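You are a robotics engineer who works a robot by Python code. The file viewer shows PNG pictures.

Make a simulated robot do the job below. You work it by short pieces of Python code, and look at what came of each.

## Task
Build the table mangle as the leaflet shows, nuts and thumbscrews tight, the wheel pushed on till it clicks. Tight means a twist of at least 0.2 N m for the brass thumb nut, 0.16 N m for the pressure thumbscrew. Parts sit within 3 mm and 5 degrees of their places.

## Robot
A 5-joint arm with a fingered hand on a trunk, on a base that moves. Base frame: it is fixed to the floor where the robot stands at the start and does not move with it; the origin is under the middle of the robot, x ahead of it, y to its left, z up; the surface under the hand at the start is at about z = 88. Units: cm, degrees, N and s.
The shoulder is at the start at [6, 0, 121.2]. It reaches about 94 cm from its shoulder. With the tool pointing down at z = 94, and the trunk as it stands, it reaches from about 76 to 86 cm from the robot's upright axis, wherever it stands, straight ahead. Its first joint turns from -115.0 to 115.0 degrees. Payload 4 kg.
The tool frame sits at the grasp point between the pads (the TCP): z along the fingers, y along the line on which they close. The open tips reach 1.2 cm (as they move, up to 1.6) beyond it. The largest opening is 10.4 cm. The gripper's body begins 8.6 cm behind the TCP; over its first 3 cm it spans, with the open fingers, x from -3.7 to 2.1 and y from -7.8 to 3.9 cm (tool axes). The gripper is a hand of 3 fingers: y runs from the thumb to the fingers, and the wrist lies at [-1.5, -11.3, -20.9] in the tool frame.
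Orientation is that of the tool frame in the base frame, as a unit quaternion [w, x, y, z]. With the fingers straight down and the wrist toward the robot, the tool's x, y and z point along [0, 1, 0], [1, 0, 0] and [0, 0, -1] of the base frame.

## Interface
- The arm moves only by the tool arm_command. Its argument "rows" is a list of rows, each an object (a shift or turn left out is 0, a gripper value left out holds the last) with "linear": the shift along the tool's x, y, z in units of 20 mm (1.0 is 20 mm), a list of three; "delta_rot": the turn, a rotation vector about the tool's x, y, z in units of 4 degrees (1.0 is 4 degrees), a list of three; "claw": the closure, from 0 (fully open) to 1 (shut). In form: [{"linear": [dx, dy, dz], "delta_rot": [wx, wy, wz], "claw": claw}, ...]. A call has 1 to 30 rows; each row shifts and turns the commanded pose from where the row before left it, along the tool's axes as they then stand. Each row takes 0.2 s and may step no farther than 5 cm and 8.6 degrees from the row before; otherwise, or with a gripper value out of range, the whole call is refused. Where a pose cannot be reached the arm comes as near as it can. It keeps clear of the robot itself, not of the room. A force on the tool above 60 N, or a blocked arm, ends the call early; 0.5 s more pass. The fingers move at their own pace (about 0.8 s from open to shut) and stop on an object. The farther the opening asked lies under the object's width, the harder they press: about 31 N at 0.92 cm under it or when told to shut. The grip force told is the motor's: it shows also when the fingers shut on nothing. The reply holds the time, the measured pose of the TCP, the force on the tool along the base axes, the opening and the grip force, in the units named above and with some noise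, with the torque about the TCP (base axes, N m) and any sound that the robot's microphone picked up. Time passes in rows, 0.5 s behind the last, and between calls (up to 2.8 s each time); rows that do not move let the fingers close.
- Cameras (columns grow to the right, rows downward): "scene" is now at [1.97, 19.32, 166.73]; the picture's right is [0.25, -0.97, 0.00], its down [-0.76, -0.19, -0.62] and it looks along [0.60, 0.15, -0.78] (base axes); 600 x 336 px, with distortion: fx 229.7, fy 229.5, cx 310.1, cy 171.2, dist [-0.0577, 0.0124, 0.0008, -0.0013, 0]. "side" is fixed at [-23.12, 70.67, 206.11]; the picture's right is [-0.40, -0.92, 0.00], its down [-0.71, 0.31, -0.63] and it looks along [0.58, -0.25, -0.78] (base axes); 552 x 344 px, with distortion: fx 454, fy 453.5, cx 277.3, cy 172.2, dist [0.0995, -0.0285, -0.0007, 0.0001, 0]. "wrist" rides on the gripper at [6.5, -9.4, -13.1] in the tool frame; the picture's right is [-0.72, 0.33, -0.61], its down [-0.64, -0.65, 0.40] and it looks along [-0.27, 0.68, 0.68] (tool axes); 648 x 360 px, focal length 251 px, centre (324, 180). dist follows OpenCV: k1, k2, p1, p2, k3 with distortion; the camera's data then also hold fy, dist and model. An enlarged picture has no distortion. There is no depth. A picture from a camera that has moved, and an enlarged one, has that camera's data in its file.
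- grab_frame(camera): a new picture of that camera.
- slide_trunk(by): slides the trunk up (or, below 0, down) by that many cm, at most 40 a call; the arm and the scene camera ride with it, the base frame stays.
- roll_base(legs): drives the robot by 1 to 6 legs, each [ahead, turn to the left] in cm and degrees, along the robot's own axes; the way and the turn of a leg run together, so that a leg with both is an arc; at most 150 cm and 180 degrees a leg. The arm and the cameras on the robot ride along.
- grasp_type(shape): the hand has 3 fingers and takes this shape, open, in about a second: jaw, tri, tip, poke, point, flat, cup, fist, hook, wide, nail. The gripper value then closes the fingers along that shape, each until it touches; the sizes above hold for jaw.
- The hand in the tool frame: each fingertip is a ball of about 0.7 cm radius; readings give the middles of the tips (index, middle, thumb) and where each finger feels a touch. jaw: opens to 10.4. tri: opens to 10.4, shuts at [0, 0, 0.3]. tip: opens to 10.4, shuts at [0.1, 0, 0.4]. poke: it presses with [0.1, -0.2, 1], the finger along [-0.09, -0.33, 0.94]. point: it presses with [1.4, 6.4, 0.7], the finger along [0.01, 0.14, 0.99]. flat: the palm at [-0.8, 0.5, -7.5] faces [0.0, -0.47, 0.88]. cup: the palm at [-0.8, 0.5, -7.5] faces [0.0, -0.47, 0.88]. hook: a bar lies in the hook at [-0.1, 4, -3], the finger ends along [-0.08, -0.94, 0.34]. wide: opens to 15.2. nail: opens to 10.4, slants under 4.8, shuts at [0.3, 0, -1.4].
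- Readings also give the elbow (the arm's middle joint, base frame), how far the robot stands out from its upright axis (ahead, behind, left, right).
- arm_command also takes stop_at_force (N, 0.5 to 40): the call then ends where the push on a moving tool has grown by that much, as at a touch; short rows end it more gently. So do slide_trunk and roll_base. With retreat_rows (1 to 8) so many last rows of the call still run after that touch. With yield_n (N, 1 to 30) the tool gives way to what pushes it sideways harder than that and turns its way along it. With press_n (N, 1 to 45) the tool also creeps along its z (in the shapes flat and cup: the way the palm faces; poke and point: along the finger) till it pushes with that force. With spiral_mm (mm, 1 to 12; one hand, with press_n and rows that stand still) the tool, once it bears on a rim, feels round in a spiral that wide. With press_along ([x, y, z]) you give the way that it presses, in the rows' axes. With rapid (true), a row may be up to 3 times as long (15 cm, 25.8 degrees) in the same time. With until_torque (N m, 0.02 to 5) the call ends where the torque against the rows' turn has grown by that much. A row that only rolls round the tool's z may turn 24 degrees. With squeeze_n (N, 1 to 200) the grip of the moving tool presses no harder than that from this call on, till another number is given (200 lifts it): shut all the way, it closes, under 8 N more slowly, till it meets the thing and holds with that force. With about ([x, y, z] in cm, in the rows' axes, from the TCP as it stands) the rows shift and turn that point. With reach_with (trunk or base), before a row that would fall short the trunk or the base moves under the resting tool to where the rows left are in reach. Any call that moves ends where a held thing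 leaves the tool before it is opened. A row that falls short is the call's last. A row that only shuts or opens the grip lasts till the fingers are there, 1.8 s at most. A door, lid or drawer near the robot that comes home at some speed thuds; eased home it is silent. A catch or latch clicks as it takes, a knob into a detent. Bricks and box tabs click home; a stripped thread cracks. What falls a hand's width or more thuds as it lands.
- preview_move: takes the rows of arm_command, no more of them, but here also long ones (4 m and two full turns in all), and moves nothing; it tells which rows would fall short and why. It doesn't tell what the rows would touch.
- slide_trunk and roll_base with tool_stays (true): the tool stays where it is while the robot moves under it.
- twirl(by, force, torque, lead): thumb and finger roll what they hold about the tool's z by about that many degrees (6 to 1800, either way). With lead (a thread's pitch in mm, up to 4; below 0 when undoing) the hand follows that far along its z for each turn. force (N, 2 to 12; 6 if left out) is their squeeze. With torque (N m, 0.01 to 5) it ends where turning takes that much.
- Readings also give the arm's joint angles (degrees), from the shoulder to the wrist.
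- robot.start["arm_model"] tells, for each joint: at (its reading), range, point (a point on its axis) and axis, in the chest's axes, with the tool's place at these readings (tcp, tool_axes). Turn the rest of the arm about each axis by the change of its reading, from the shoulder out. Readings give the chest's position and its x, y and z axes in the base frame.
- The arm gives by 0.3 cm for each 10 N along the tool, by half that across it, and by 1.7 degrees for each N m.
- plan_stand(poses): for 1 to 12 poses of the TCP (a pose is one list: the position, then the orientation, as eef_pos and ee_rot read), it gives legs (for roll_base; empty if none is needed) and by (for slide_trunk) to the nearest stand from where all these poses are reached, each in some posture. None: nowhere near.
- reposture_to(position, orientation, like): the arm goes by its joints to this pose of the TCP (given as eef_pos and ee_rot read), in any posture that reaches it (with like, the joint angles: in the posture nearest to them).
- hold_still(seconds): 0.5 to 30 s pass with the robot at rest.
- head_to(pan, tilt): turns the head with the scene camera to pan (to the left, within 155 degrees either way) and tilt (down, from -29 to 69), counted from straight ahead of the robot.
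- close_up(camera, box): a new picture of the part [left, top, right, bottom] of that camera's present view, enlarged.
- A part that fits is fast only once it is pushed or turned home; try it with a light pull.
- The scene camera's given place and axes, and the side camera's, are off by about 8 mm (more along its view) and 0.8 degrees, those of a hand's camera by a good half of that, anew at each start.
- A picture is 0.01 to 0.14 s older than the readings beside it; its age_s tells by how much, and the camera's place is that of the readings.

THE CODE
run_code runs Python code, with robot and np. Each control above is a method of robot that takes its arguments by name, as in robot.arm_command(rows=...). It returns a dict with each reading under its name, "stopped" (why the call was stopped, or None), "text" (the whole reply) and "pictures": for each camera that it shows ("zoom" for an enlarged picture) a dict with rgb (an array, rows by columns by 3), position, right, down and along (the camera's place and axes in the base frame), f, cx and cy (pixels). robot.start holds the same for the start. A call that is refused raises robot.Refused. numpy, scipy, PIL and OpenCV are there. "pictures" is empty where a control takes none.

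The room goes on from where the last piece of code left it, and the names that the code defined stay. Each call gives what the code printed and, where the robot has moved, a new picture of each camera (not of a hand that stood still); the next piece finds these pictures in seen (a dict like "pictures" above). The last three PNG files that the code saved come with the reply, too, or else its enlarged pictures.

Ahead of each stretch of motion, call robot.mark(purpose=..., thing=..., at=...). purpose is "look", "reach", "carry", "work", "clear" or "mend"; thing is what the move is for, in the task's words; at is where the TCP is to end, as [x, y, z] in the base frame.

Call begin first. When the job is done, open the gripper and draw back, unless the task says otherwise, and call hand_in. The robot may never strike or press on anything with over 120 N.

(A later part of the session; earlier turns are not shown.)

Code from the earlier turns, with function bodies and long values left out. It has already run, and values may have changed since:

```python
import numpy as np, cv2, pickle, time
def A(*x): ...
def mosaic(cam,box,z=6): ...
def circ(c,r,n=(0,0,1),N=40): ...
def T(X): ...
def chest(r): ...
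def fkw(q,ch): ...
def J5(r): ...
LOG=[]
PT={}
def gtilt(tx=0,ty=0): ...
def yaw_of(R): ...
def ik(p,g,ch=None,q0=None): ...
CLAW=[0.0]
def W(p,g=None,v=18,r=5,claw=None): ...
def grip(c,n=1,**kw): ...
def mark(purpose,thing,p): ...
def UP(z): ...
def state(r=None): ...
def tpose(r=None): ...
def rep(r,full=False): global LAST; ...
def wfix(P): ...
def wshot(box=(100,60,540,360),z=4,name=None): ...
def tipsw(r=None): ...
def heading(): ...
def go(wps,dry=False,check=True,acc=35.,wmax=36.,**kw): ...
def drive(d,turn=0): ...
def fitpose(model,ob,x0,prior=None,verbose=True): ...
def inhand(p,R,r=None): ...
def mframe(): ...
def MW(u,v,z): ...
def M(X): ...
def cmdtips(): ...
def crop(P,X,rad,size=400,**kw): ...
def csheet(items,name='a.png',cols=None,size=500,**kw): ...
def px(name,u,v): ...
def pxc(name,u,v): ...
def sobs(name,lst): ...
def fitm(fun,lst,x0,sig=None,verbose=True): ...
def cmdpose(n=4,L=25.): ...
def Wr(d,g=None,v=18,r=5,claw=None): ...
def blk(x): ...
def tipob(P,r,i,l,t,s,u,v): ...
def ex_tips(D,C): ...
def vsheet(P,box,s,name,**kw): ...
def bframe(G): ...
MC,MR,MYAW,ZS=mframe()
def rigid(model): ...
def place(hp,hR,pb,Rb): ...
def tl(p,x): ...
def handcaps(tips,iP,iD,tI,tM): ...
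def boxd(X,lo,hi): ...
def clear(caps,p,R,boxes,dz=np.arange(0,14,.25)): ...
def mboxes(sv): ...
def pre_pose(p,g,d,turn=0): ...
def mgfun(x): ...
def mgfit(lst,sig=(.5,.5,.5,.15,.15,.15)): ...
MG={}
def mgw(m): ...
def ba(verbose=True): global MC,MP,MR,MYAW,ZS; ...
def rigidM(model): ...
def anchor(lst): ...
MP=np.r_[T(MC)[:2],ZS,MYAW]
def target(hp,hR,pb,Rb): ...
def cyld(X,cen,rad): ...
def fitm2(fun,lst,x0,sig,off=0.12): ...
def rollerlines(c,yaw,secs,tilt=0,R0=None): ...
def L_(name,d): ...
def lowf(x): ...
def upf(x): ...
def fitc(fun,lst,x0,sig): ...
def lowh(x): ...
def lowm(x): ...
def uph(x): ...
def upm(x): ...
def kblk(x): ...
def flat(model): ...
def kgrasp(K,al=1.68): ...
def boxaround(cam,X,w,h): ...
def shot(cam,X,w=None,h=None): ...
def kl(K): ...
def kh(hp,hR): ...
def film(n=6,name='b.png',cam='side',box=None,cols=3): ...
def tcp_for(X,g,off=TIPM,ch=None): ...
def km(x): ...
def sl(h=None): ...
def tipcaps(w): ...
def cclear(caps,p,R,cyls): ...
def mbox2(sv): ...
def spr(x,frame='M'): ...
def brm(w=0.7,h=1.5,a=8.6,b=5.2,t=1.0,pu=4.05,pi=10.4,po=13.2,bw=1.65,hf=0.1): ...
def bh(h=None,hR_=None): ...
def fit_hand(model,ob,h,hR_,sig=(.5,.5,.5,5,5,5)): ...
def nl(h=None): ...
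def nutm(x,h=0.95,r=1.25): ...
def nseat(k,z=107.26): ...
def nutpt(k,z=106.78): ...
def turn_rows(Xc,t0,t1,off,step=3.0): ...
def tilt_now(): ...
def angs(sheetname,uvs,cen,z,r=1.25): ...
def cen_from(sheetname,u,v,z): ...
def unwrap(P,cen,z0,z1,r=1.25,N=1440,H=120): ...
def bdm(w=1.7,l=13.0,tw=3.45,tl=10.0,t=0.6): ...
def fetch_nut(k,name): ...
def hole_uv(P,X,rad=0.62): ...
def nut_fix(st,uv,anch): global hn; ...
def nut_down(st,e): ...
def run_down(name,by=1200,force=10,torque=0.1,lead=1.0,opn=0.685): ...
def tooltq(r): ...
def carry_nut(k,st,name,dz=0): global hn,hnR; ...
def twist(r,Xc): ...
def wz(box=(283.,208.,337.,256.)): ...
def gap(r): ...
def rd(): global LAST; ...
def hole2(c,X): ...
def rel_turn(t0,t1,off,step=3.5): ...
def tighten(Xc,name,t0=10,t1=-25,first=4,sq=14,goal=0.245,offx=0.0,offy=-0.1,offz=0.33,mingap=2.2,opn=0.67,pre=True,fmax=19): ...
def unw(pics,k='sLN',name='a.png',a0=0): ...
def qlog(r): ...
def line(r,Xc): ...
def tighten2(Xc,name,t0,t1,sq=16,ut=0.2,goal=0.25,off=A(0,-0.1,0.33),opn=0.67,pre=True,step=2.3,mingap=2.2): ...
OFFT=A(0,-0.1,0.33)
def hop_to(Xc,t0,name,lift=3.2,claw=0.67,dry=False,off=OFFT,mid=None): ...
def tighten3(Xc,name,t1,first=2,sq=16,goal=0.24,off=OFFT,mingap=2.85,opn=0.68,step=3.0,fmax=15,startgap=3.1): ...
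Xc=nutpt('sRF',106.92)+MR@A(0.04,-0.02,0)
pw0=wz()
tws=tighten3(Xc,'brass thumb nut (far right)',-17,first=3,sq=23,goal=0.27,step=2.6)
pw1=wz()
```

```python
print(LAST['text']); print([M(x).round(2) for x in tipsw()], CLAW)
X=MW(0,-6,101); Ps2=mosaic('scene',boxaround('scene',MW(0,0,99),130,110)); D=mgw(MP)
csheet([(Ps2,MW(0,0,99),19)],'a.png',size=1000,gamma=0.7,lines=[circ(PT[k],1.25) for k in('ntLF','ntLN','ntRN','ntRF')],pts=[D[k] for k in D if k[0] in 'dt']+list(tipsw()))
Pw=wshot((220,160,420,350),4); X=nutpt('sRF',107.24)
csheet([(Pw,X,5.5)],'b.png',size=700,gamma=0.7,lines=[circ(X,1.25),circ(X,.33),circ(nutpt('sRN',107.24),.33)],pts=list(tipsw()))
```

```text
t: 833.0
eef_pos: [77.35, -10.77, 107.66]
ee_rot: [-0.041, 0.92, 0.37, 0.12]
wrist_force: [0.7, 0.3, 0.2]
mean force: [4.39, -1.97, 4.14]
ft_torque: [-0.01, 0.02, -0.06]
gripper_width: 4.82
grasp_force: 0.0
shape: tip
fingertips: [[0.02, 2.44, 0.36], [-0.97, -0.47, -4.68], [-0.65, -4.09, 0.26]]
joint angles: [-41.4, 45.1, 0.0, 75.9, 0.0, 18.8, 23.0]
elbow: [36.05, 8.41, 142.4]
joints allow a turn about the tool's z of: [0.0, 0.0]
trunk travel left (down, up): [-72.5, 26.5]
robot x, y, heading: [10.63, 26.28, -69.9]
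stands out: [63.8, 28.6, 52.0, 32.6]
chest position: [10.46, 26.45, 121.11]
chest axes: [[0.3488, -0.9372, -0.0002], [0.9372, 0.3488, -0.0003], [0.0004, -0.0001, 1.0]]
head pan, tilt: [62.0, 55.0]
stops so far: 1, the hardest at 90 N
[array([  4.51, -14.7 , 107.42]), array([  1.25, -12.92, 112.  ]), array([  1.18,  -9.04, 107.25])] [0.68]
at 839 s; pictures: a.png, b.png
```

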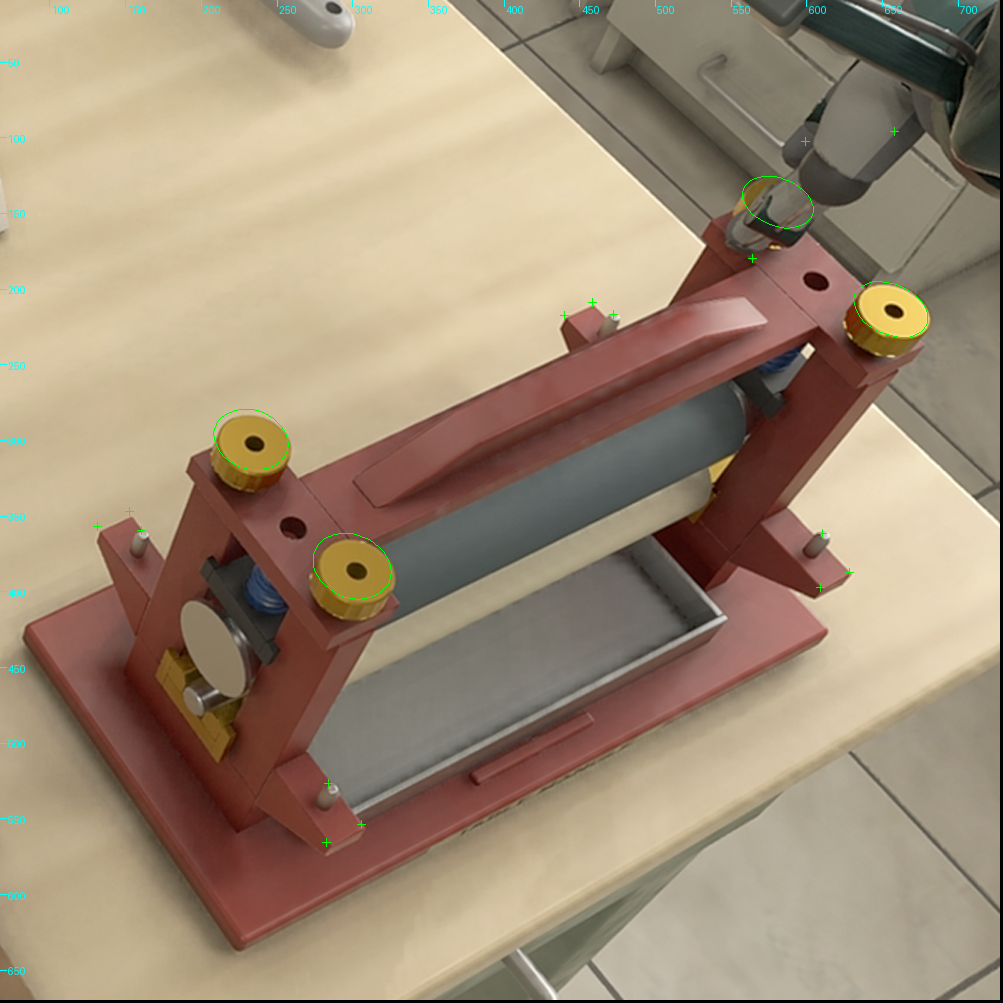

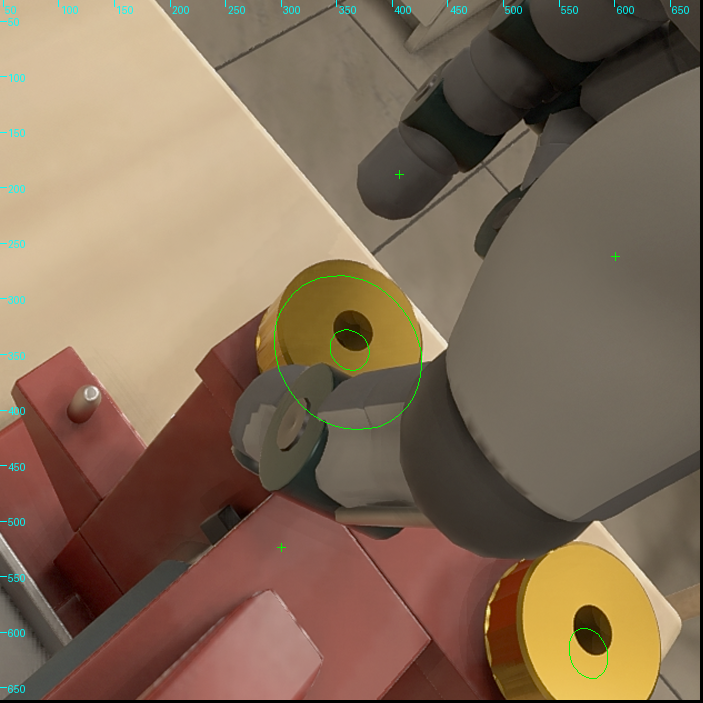

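```python
s=open('/workdir/lib7.py').read(); print(s[:2100]); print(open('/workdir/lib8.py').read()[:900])
g=gtilt(0,14); Xc=nutpt('sRN',106.92); p=tcp_for(Xc,g,OFFT); P0=cmdpose()[0]; print(T(P0),T(tpose()[0]))
mark('reach','brass thumb nut (near right)',p)
go([W(P0+UP(2.8),v=8,r=1.2),W(p+UP(3.2),g,v=16,r=1.0),W(p+UP(1.9),v=6)])
X=nutpt('sRN',107.24); Pw=wshot((200,140,420,350),4); D=mgw(MP)
csheet([(Pw,X,6.5)],'a.png',size=900,gamma=0.7,lines=[circ(X,1.25),circ(X,.33),circ(nutpt('sRF',107.24),.33)],pts=list(tipsw()))
```

```text
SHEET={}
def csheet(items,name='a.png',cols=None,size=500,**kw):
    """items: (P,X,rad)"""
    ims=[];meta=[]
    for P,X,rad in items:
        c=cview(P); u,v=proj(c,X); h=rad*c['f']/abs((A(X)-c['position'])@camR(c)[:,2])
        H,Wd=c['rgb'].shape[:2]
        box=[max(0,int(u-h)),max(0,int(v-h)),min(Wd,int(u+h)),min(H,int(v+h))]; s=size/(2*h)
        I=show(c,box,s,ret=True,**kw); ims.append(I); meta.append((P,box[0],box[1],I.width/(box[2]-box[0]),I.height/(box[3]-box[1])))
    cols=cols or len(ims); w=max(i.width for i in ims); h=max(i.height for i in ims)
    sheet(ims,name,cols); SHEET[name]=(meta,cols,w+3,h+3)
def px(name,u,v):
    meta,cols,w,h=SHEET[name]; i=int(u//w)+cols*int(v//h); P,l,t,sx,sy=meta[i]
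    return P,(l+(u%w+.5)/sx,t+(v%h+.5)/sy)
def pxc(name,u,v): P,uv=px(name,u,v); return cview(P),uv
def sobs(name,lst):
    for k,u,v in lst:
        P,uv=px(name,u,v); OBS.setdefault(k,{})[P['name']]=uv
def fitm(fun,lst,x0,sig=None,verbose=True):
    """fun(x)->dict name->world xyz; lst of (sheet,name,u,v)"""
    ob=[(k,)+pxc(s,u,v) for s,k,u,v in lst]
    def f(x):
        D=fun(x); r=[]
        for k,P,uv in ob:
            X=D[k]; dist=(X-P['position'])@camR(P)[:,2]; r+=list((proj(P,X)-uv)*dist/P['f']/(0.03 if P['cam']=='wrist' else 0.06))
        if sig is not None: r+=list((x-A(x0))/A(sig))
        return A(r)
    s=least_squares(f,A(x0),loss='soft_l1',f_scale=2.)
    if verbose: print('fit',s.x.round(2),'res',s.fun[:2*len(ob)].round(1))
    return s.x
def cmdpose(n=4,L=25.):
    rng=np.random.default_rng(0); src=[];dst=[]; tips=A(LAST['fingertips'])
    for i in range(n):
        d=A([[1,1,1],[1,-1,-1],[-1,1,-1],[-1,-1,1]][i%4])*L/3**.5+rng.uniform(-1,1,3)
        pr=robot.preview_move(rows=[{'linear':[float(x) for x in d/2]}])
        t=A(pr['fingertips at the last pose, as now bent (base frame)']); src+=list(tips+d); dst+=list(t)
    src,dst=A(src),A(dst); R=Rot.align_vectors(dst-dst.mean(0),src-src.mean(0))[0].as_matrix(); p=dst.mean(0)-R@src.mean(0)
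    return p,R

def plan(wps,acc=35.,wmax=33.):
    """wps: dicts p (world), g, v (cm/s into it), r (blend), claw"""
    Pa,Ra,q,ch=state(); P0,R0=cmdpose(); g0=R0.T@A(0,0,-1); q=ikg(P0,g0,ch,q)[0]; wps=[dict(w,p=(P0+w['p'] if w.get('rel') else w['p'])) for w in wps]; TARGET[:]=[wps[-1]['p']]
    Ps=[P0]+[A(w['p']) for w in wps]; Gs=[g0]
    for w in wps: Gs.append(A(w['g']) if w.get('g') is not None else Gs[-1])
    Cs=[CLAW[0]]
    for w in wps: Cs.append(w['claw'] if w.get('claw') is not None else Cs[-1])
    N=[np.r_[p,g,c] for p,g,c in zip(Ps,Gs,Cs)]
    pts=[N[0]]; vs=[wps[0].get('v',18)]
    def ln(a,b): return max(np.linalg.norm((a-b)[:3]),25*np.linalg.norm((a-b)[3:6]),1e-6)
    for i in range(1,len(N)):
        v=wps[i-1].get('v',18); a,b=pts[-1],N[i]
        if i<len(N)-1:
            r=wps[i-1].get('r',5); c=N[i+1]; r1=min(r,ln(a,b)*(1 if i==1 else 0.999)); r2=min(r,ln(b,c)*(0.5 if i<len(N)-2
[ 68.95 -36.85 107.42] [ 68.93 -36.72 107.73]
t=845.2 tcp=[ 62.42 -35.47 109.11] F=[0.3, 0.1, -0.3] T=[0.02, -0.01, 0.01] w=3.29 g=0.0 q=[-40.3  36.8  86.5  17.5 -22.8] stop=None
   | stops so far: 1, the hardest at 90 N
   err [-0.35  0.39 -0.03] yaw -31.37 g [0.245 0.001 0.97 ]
at 845 s; pictures: scene, wrist, side, a.png
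```

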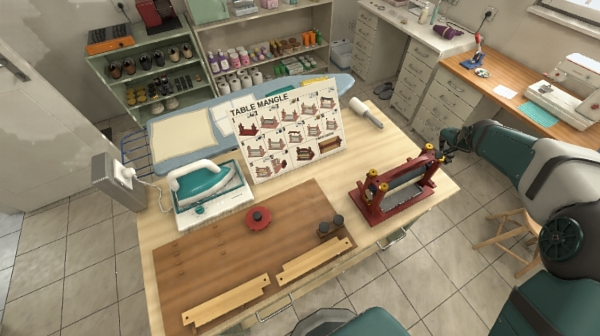

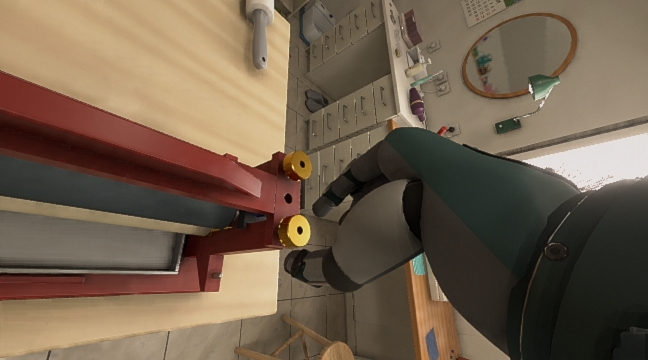

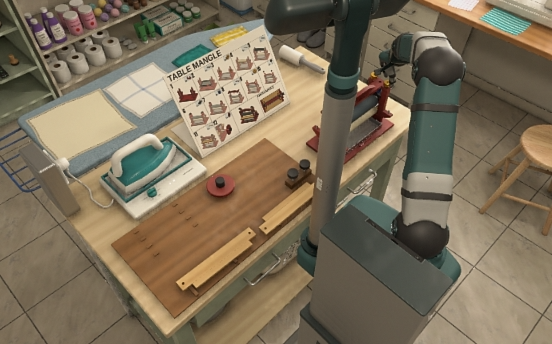

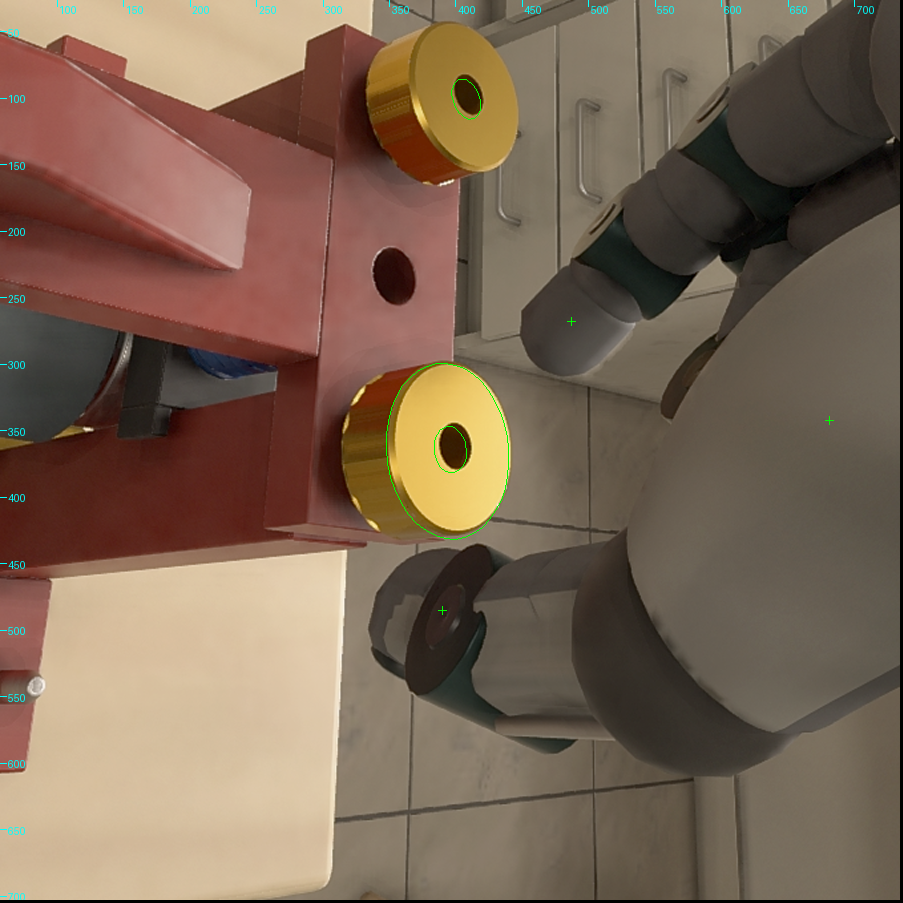

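```python
def tighten4(Xc,name,t1,first=3,sq=23,claw=0.89,goal=0.265,off=OFFT,mingap=2.85,opn=0.68,step=2.5,fmax=15,startgap=3.05):
    t0=tilt_now(); P,R=tpose(); print('   tilt',t0,'part in tool',R.T@(Xc-P)); rows=rel_turn(t0,t1,off,step)
    tx=robot.preview_move(rows=rows)['text']; assert tx.startswith('every row'),tx
    mark('work',name,P)
    grip(claw,2,squeeze_n=sq); line(LAST,Xc); tws=[]
    if gap(LAST)>startgap and not LAST['stopped']:
        i=0; n=first
        while i<len(rows):
            r=qlog(robot.arm_command(rows=rows[i:i+n])); i+=n; tw=line(r,Xc); tws.append(tw); f=A(r['fingertips'])
            if r['stopped'] or gap(r)<mingap or np.linalg.norm(r['wrist_force'])>fmax or max(abs(f[2][0]),abs(f[0][0]))>0.7: break
            if tw>=goal+0.025 or (tw>=goal and len(tws)>1 and tws[-2]>goal-0.075): break
            if len(tws)>2 and max(tws)>goal-0.02 and tw<goal-0.1: break
            n=2 if tw<0.09 else 1
    grip(opn,1); return tws
Xc=nutpt('sRN',106.9); g=gtilt(0,14); p=tcp_for(Xc,g,OFFT)
go([W(p+UP(1.2),g,v=4,r=0.4),W(p,v=4)])
pw0=wz()
tws=tighten4(Xc,'brass thumb nut (near right)',-26)
print(tws)
pw1=wz(); unw([pw0,pw1],k='sRN',name='a.png',a0=0)
```

```text
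t=846.3 tcp=[ 62.66 -35.92 107.15] F=[-0.8, -0.3, -0.3] T=[-0.01, 0.0, 0.02] w=3.29 g=0.1 q=[-40.2  39.2  85.8  15.9 -22.7] stop=None
   | stops so far: 1, the hardest at 90 N
   err [-0.11 -0.05 -0.07] yaw -31.55 g [0.243 0.003 0.97 ]
   tilt 13.981622047547058 part in tool [ 0.083 -0.027  0.242]
t=847.8 tcp=[ 62.81 -35.92 107.25] F=[0.78, -0.52, 0.17] T=[0.0, -0.07, 0.06] w=1.68 g=18.6 q=[-40.3  39.2  85.7  15.8 -22.7] stop=None
   | touch: [[-0.01, 1.11, 0.38], -, [0.01, -1.3, 0.17]]
   | stops so far: 1, the hardest at 90 N
  >> 847.8 tilt 14 [0.1  1.53 0.41] [-0.05 -1.79  0.3 ] gap 3.33 18.6 (array([-0.081,  0.014, -0.041]), array([-0.1,  2.2, -0.3])) part [ 0.03 -0.16  0.35] TWIST 0.059  
  >> 849.8 tilt 6 [0.19 0.89 0.34] [-0.05 -1.52  0.3 ] gap 2.42 0.8 (array([ 0.002,  0.014, -0.131]), array([16. , -0.2, -1.3])) part [-0.64 -0.    0.2 ] TWIST 0.131  
t=852.7 tcp=[ 63.32 -35.12 107.07] F=[0.57, 0.51, 2.36] T=[-0.02, -0.12, 0.0] w=3.34 g=0.1 q=[-40.4  39.7  84.5  18.6 -10.6] stop=None
   | stops so far: 1, the hardest at 90 N
[0.131]
at 853 s; pictures: scene, wrist, side, a.png
```

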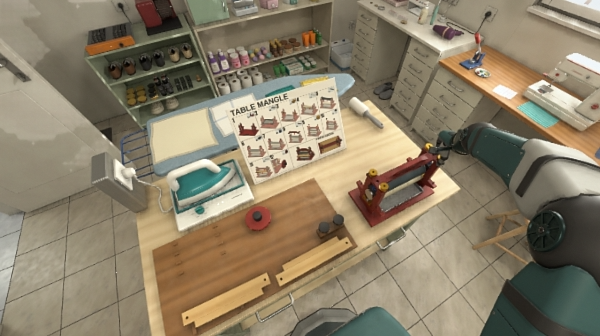

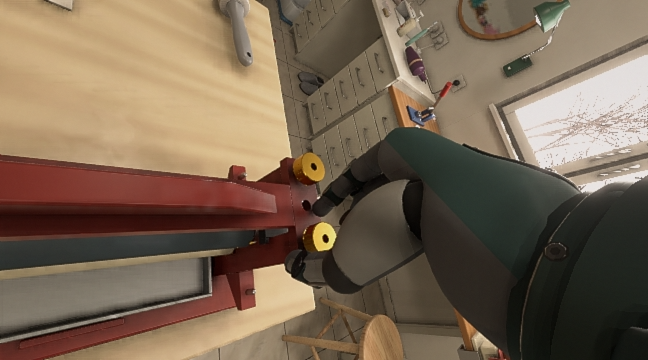

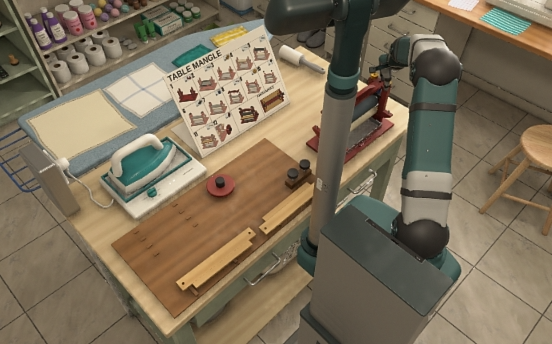

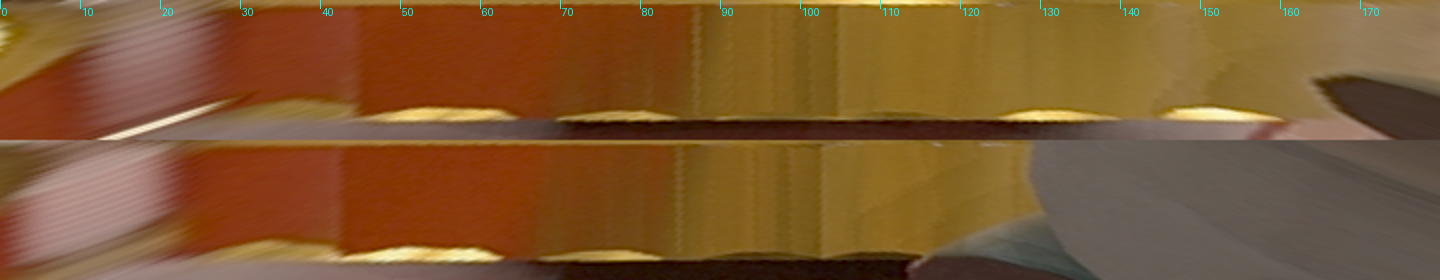

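```python
print(LAST['wrist_force'],LAST['fingertips'])
X=nutpt('sRN',107.24); Pw=wshot((200,140,420,350),4)
csheet([(Pw,X,6.5)],'a.png',size=900,gamma=0.7,lines=[circ(X,1.25),circ(X,.33),circ(nutpt('sRF',107.24),.33)],pts=list(tipsw())+[mgw(MP)[k] for k in('dRN','dRF')])
print(T(cmdpose()[0]),T(tpose()[0]),tilt_now())
```

```text
[-1.0, -0.4, 2.4] [[0.03, 2.42, 0.33], [-0.83, -0.33, -4.67], [-0.04, -2.42, 0.29]]
[ 62.7  -35.96 107.21] [ 63.32 -35.12 107.07] 6.48216901735099
at 860 s; pictures: scene, wrist, side, a.png
```

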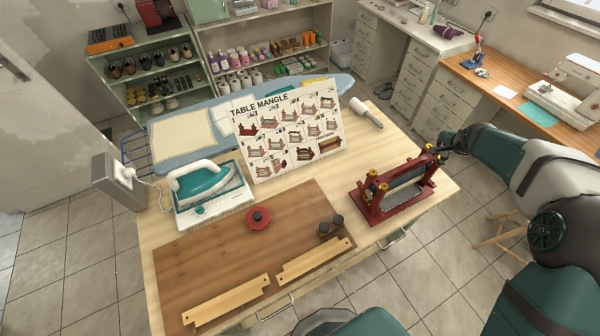

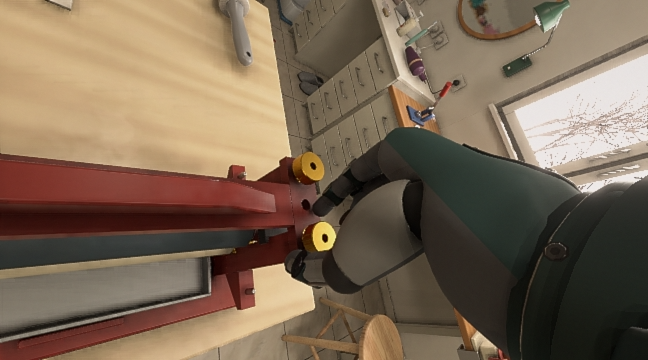

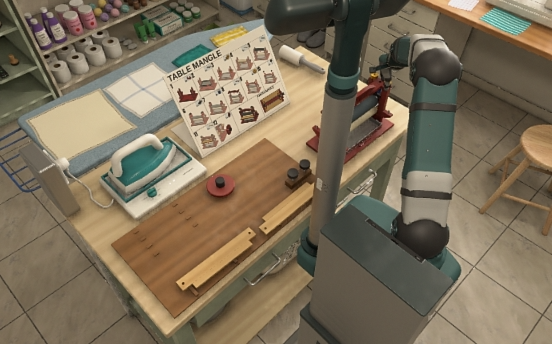

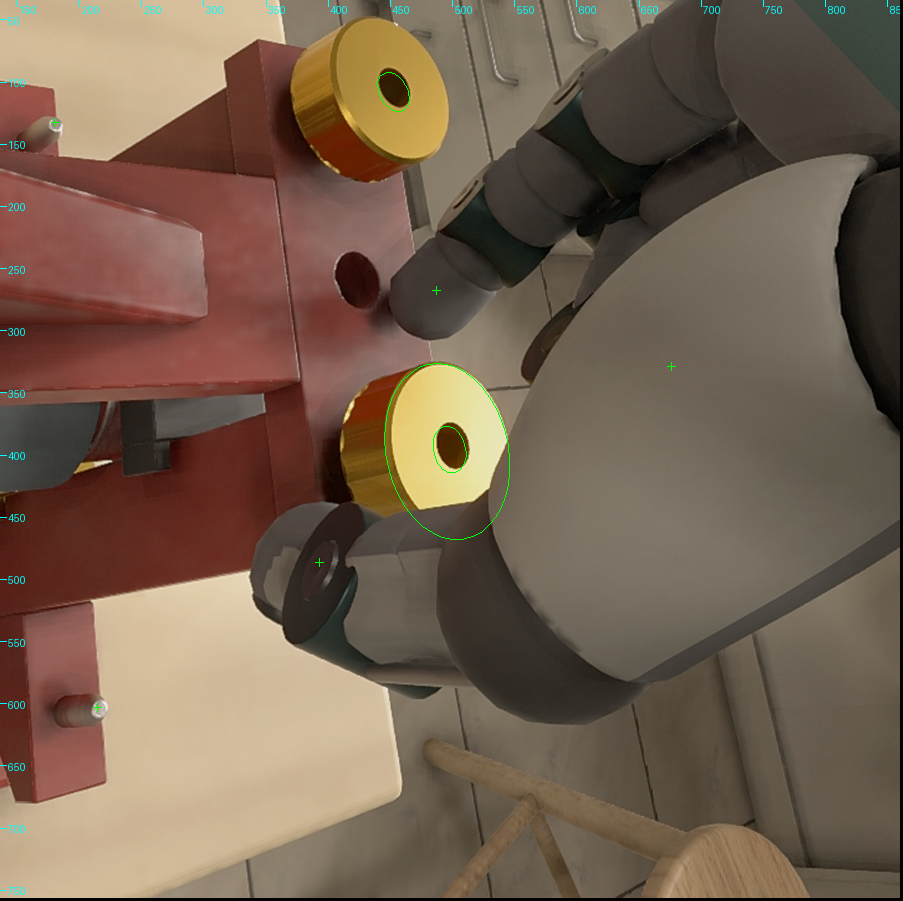

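```python
print(LOG[-2]['text']); print('----'); r=rep(robot.hold_still(seconds=0.5)); print(r['text'])
Pc,Rc=cmdpose(); print(T(Pc),ik(Pc,Rc.T@A(0,0,-1))[0])
```

```text
t: 849.8
eef_pos: [71.62, -11.21, 107.06]
ee_rot: [0.03, 0.823, 0.565, -0.048]
wrist_force: [5.6, 15.0, -0.5]
ft_torque: [0.02, 0.01, 0.13]
gripper_width: 1.16
grasp_force: 0.8
shape: tip
fingertips: [[0.19, 0.89, 0.34], [-0.9, -0.39, -5.11], [-0.05, -1.52, 0.3]]
touch: [[-0.11, 1.0, 0.36], -, -]
joint angles: [-40.1, 39.8, 0.0, 84.4, 0.0, 18.6, -10.6]
elbow: [33.81, 8.81, 144.98]
joints allow a turn about the tool's z of: [0.0, 0.0]
trunk travel left (down, up): [-72.5, 26.5]
robot x, y, heading: [10.64, 26.28, -69.9]
stands out: [60.7, 28.6, 49.0, 32.6]
chest position: [10.54, 26.67, 121.15]
chest axes: [[0.3489, -0.9371, 0.0013], [0.9371, 0.3489, -0.0017], [0.0011, 0.0018, 1.0]]
head pan, tilt: [62.0, 55.0]
stops so far: 1, the hardest at 90 N
----
t=863.1 tcp=[ 63.34 -35.11 107.06] F=[-0.19, -1.09, 1.22] T=[-0.03, -0.07, -0.02] w=3.36 g=0.0 q=[-40.4  39.7  84.5  18.6 -10.6] stop=None
   | stops so far: 1, the hardest at 90 N
t: 863.1
eef_pos: [71.55, -11.17, 107.08]
ee_rot: [0.03, 0.821, 0.568, -0.047]
wrist_force: [-1.3, -0.5, 2.4]
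mean force: [-0.19, -1.09, 1.22]
ft_torque: [-0.03, -0.07, -0.02]
gripper_width: 3.36
grasp_force: 0.0
shape: tip
fingertips: [[0.03, 2.42, 0.33], [-0.83, -0.33, -4.67], [-0.04, -2.42, 0.29]]
joint angles: [-40.4, 39.7, 0.0, 84.5, 0.0, 18.6, -10.6]
elbow: [33.75, 8.81, 144.79]
trunk travel left (down, up): [-72.5, 26.5]
robot x, y, heading: [10.64, 26.28, -69.9]
stands out: [60.8, 28.6, 49.1, 32.6]
chest position: [10.36, 26.48, 121.13]
chest axes: [[0.3489, -0.9372, 0.0], [0.9372, 0.3489, -0.0001], [0.0001, 0.0, 1.0]]
head pan, tilt: [62.0, 55.0]
stops so far: 1, the hardest at 90 N
[ 62.71 -35.95 107.21] [-39.534  39.82   84.132  18.554 -10.663]
at 864 s; pictures: scene, wrist, side
```

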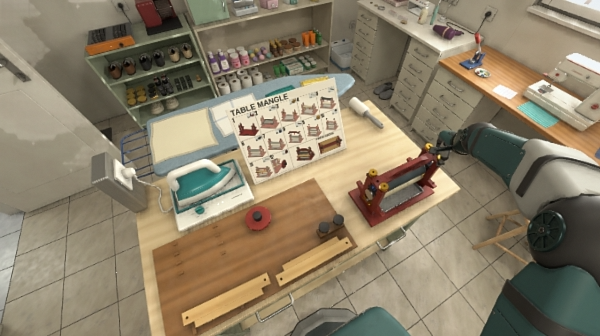

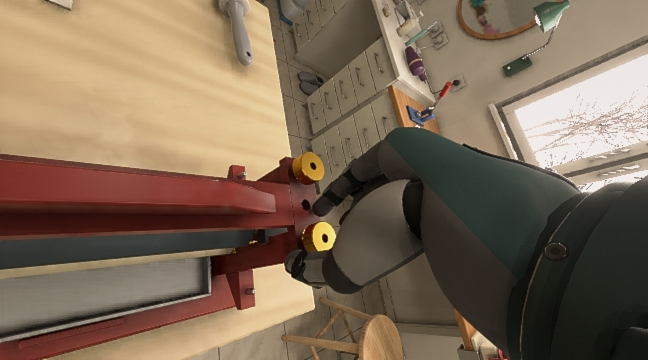

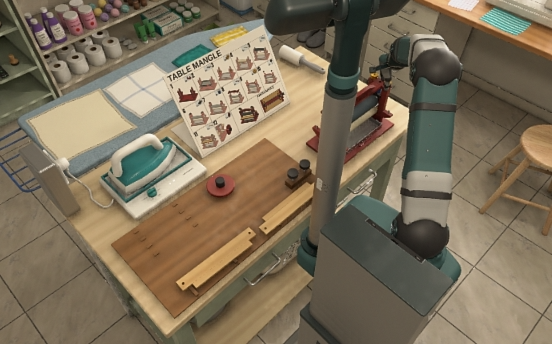

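```python
Xc=nutpt('sRN',106.9); g=gtilt(0,-5); p=tcp_for(Xc,g,OFFT)
mark('mend','brass thumb nut (near right)',p)
go([W(p,g,v=4)])
P,R=tpose(); print(R.T@(Xc-P), T(cmdpose()[0]))
```

```text
t=866.0 tcp=[ 62.78 -35.91 107.26] F=[-0.7, -1.1, 0.1] T=[-0.03, 0.01, -0.02] w=3.36 g=0.1 q=[-38.6  39.4  85.3  17.8   8.4] stop=None
   | stops so far: 1, the hardest at 90 N
   err [0.11 0.07 0.04] yaw -57.8 g [-0.089 -0.003  0.996]
[-0.132 -0.095  0.354] [ 62.68 -35.97 107.23]
at 866 s; pictures: scene, wrist, side
```

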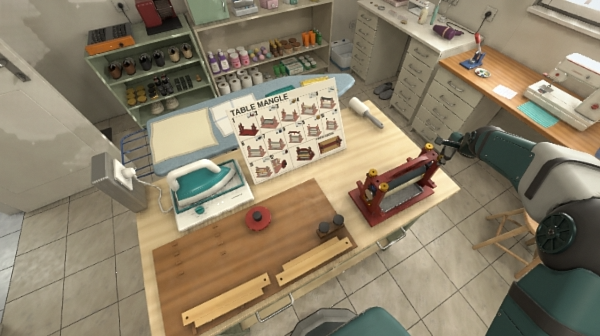

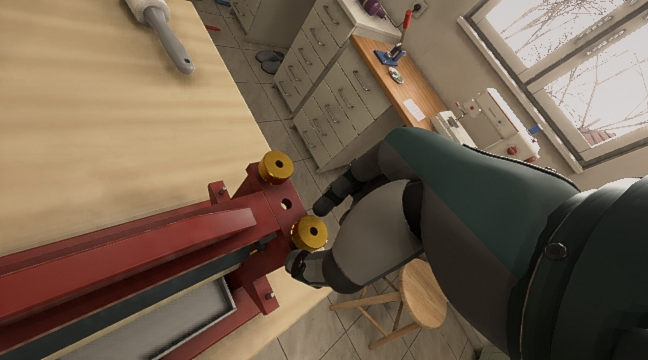

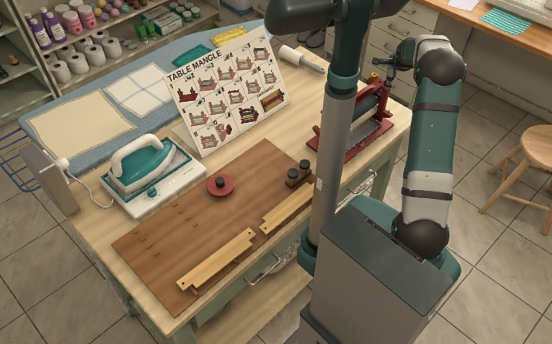

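```python
pw0=wz()
tws=tighten4(Xc,'brass thumb nut (near right)',-33,first=2,claw=0.9)
print(tws)
pw1=wz(); unw([pw0,pw1],k='sRN',name='a.png',a0=0)
```

```text
tilt -5.029073674312363 part in tool [-0.132 -0.095  0.354]
t=867.7 tcp=[ 62.78 -35.91 107.26] F=[-0.34, 0.02, 0.03] T=[0.03, -0.03, 0.03] w=1.83 g=22.9 q=[-38.6  39.4  85.3  17.8   8.4] stop=None
   | touch: [[-0.11, 1.16, 0.43], -, [0.01, -1.38, 0.24]]
   | stops so far: 1, the hardest at 90 N
  >> 867.7 tilt -5 [0.08 1.44 0.48] [-0.01 -1.72  0.13] gap 3.18 22.9 (array([-0.003,  0.042, -0.03 ]), array([ 0.2,  0.5, -0.2])) part [-0.13 -0.09  0.35] TWIST 0.03  
  >> 869.4 tilt -10 [0.08 1.44 0.48] [-0.31 -1.71  0.23] gap 3.18 22.5 (array([-0.03 ,  0.014, -0.076]), array([ 1.6, -0.5,  0.4])) part [-0.15 -0.09  0.35] TWIST 0.072  
  >> 870.9 tilt -15 [0.06 1.53 0.36] [-0.31 -1.71  0.23] gap 3.26 23.1 (array([ 0.062,  0.015, -0.222]), array([ 0.4,  1. , -0.6])) part [-0.19 -0.06  0.28] TWIST 0.229  
  >> 872.7 tilt -18 [0.   1.51 0.42] [-0.03 -1.68  0.31] gap 3.19 22.7 (array([ 0.061, -0.033, -0.233]), array([ 1.1, -0.1, -0.7])) part [-0.12 -0.03  0.31] TWIST 0.24  
  >> 874.0 tilt -20 [0.   1.51 0.42] [ 0.08 -1.64  0.21] gap 3.16 23.4 (array([ 0.057, -0.008, -0.245]), array([-0.2,  0.9, -0.2])) part [-0.01 -0.06  0.31] TWIST 0.251  
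  >> 875.1 tilt -23 [0.   1.51 0.42] [-0.1  -1.69  0.19] gap 3.21 23.0 (array([ 0.072, -0.019, -0.262]), array([-1.7,  0.1,  0. ])) part [-0.17 -0.02  0.3 ] TWIST 0.27  
t=877.7 tcp=[ 62.53 -36.05 107.19] F=[-0.25, 0.18, -0.04] T=[0.0, 0.0, 0.0] w=3.32 g=0.0 q=[-37.3  37.1  93.3   6.9  34.8] stop=None
   | stops so far: 1, the hardest at 90 N
[0.072, 0.229, 0.24, 0.251, 0.27]
at 878 s; pictures: scene, wrist, side, a.png
```

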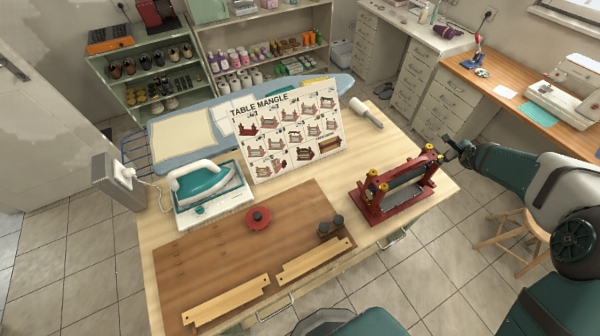

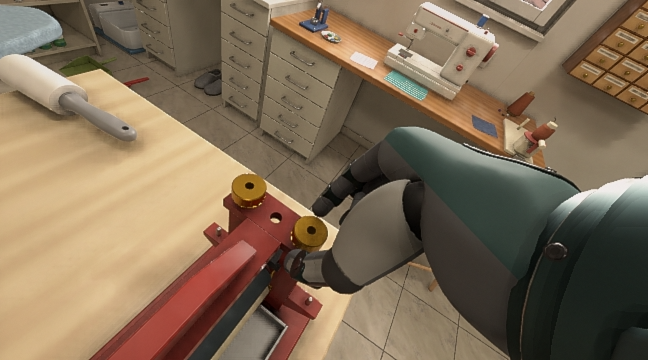

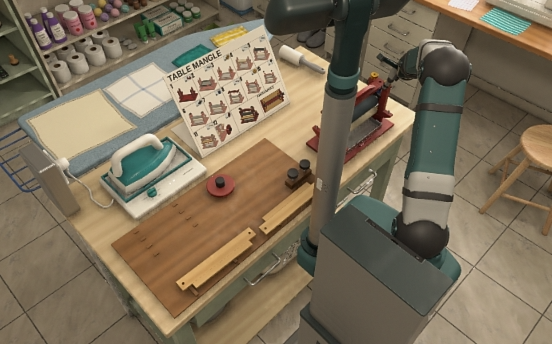

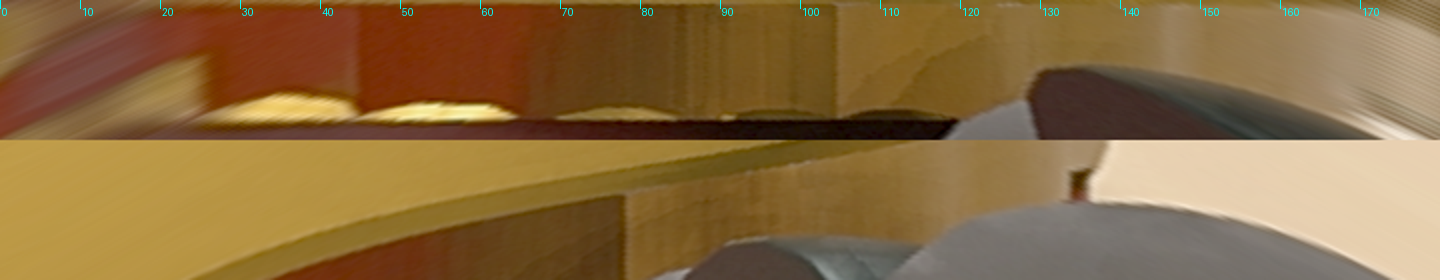

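```python
Xc=nutpt('sLN',106.85)
hop_to(Xc,-9,'brass thumb nut (near left)',lift=3.4,claw=0.68)
X=nutpt('sLN',107.24); pw0=wz(); Pw=wshot((220,160,400,340),4)
csheet([(Pw,X,4.5)],'b.png',size=600,gamma=0.7,lines=[circ(X,1.25),circ(X,.33)],pts=list(tipsw()))
P,R=tpose(); print(R.T@(Xc-P))
```

```text
t=880.9 tcp=[ 63.08 -12.41 107.21] F=[-0.2, -0.8, 0.3] T=[-0.01, 0.0, 0.04] w=3.31 g=0.1 q=[-55.   18.4 121.1   2.8  15. ] stop=None
   | stops so far: 1, the hardest at 90 N
   err [-0.03  0.09  0.04] yaw -46.63 g [-0.158  0.004  0.987]
[-0.051 -0.015  0.359]
at 881 s; pictures: scene, wrist, side, b.png
```

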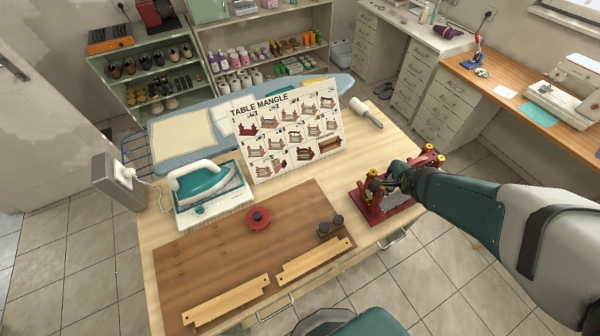

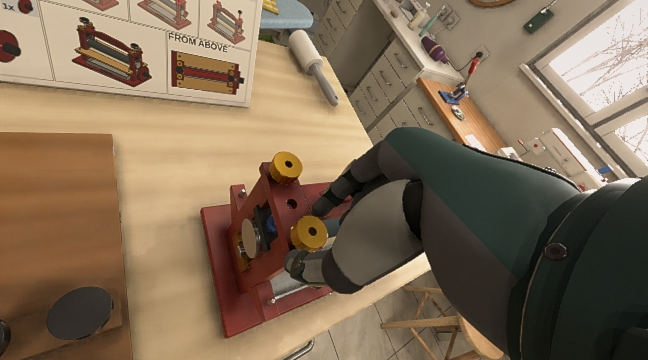

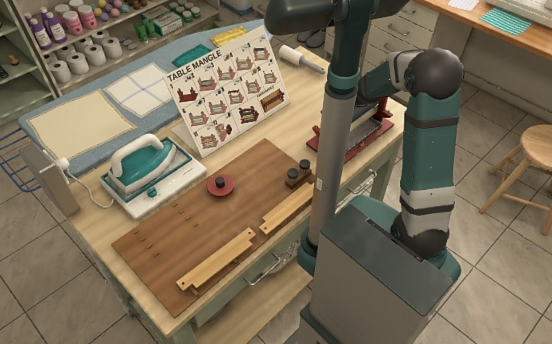

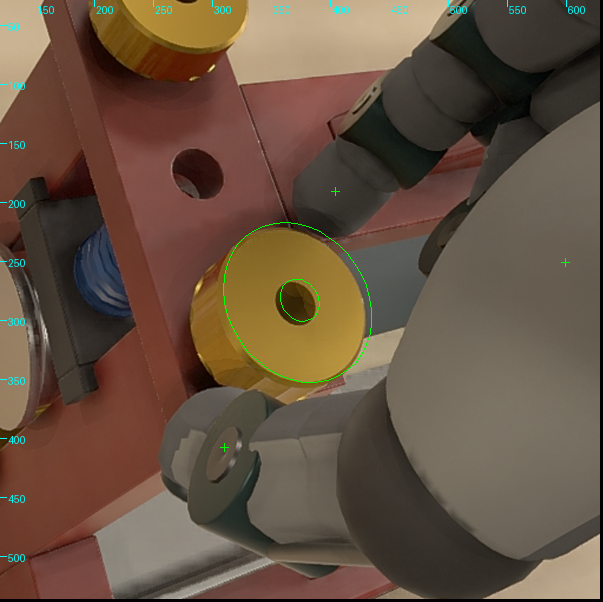

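```python
tws=tighten4(Xc,'brass thumb nut (near left)',-34,first=3,claw=0.9)
print(tws)
```

```text
tilt -9.009644279375937 part in tool [-0.051 -0.015  0.359]
t=882.4 tcp=[ 62.99 -12.47 107.17] F=[-0.92, 0.43, 0.08] T=[0.02, 0.0, -0.06] w=1.63 g=21.6 q=[-54.9  18.4 121.2   2.7  15. ] stop=None
   | touch: [[0.18, 1.06, 0.35], -, [0.09, -1.28, 0.34]]
   | stops so far: 1, the hardest at 90 N
  >> 882.4 tilt -9 [0.22 1.41 0.41] [ 0.16 -1.8   0.3 ] gap 3.21 21.6 (array([-0.001,  0.018,  0.061]), array([ 0.3, -1.7,  0.5])) part [0.06 0.   0.33] TWIST -0.061  
  >> 884.4 tilt -17 [0.07 1.48 0.41] [-0.24 -1.83  0.27] gap 3.33 17.9 (array([ 0.082, -0.007, -0.122]), array([ 2.8, -2. ,  0.4])) part [-0.04 -0.09  0.36] TWIST 0.141  
  >> 885.9 tilt -19 [0.   1.44 0.35] [-0.24 -1.83  0.27] gap 3.28 17.7 (array([ 0.1  , -0.045, -0.167]), array([-0.2, -1.6, -0.2])) part [-0.15  0.01  0.28] TWIST 0.191  
  >> 887.7 tilt -21 [0.15 1.59 0.44] [-0.12 -1.84  0.33] gap 3.44 18.4 (array([ 0.104,  0.036, -0.217]), array([ 0.3, -1.6, -0.5])) part [-0.06  0.05  0.24] TWIST 0.239  
  >> 889.2 tilt -24 [0.15 1.59 0.44] [-0.12 -1.84  0.33] gap 3.44 18.8 (array([ 0.13 ,  0.001, -0.259]), array([-0.1, -2.1, -0.9])) part [-0.08 -0.02  0.36] TWIST 0.288  
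t=892.2 tcp=[ 63.47 -13.12 108.17] F=[13.2, -7.58, 11.78] T=[0.09, 0.07, 0.01] w=4.2 g=0.0 q=[-53.6  17.  126.   -7.1  36.5] stop=None
   | touch: [-, -, [-0.49, -1.43, 0.74]]
   | stops so far: 1, the hardest at 90 N
[0.141, 0.191, 0.239, 0.288]
at 892 s; pictures: scene, wrist, side
```

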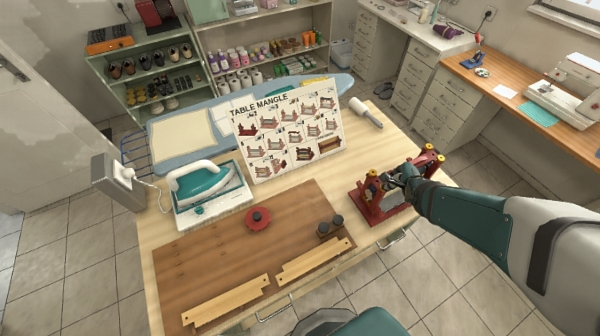

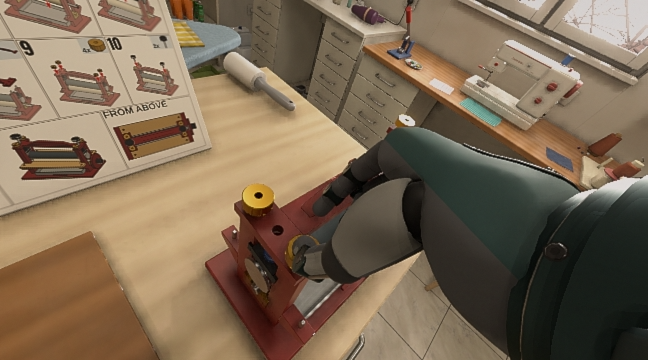

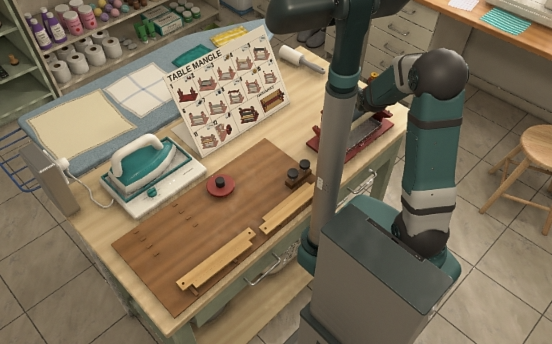

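```python
print(LAST['text'])
mark('clear','brass thumb nut (near left)',tpose()[0]+UP(3))
Pm,Rm=tpose(); d=Rm.T@A(0,0,1.0)
r=rep(robot.arm_command(rows=[{'linear':[float(x) for x in d*s/2]} for s in (0.8,1.3,1.0,0.5)]))
print(r['text']); print(T(cmdpose()[0]))
X=nutpt('sLN',107.24); Pw=wshot((180,140,420,350),4); D=mgw(MP)
csheet([(Pw,nutpt('sLF',107.24)*.5+X*.5,7)],'a.png',size=800,gamma=0.7,lines=[circ(X,1.25),circ(X,.33),circ(nutpt('sLF',107.24),.33)],pts=list(tipsw())+[D[k] for k in('dLN','dLF')])
```

```text
t: 892.2
eef_pos: [64.21, 9.36, 108.17]
ee_rot: [-0.076, 0.9, 0.381, 0.198]
wrist_force: [18.3, -14.5, 20.3]
mean force: [13.2, -7.58, 11.78]
ft_torque: [0.09, 0.07, 0.01]
gripper_width: 4.2
grasp_force: 0.0
shape: tip
fingertips: [[-0.02, 2.35, 0.37], [-0.81, -0.42, -4.77], [0.07, -1.38, 0.01]]
touch: [-, -, [-0.49, -1.43, 0.74]]
joint angles: [-53.6, 17.0, 0.0, 126.0, 0.0, -7.1, 36.5]
elbow: [25.42, 17.13, 152.39]
joints allow a turn about the tool's z of: [0.0, 0.0]
trunk travel left (down, up): [-72.5, 26.5]
robot x, y, heading: [10.64, 26.26, -69.9]
stands out: [40.9, 28.6, 46.8, 32.6]
chest position: [10.4, 26.34, 121.17]
chest axes: [[0.3485, -0.9373, -0.0014], [0.9373, 0.3485, -0.0004], [0.0009, -0.0012, 1.0]]
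head pan, tilt: [62.0, 55.0]
stops so far: 1, the hardest at 90 N
t=894.6 tcp=[ 63.01 -12.67 110.82] F=[0.0, 0.3, 0.4] T=[0.04, 0.02, 0.0] w=3.55 g=0.0 q=[-53.7  12.9 125.7  -1.8  36.4] stop=None
   | stops so far: 1, the hardest at 90 N
t: 894.6
eef_pos: [63.5, 9.91, 110.74]
ee_rot: [-0.08, 0.901, 0.381, 0.191]
wrist_force: [0.0, 0.3, 0.4]
ft_torque: [0.04, 0.02, 0.0]
gripper_width: 3.55
grasp_force: 0.0
shape: tip
fingertips: [[-0.02, 2.35, 0.37], [-0.81, -0.42, -4.77], [0.04, -2.43, 0.24]]
joint angles: [-53.7, 12.9, 0.0, 125.7, 0.0, -1.8, 36.4]
elbow: [23.27, 17.68, 153.28]
joints allow a turn about the tool's z of: [0.0, 0.0]
trunk travel left (down, up): [-72.5, 26.5]
robot x, y, heading: [10.64, 26.27, -69.9]
stands out: [40.4, 28.6, 46.3, 32.6]
chest position: [10.31, 26.59, 121.18]
chest axes: [[0.3489, -0.9372, 0.0], [0.9372, 0.3489, -0.0002], [0.0002, 0.0001, 1.0]]
head pan, tilt: [62.0, 55.0]
stops so far: 1, the hardest at 90 N
[ 63.03 -12.55 110.72]
at 895 s; pictures: scene, wrist, side, a.png
```

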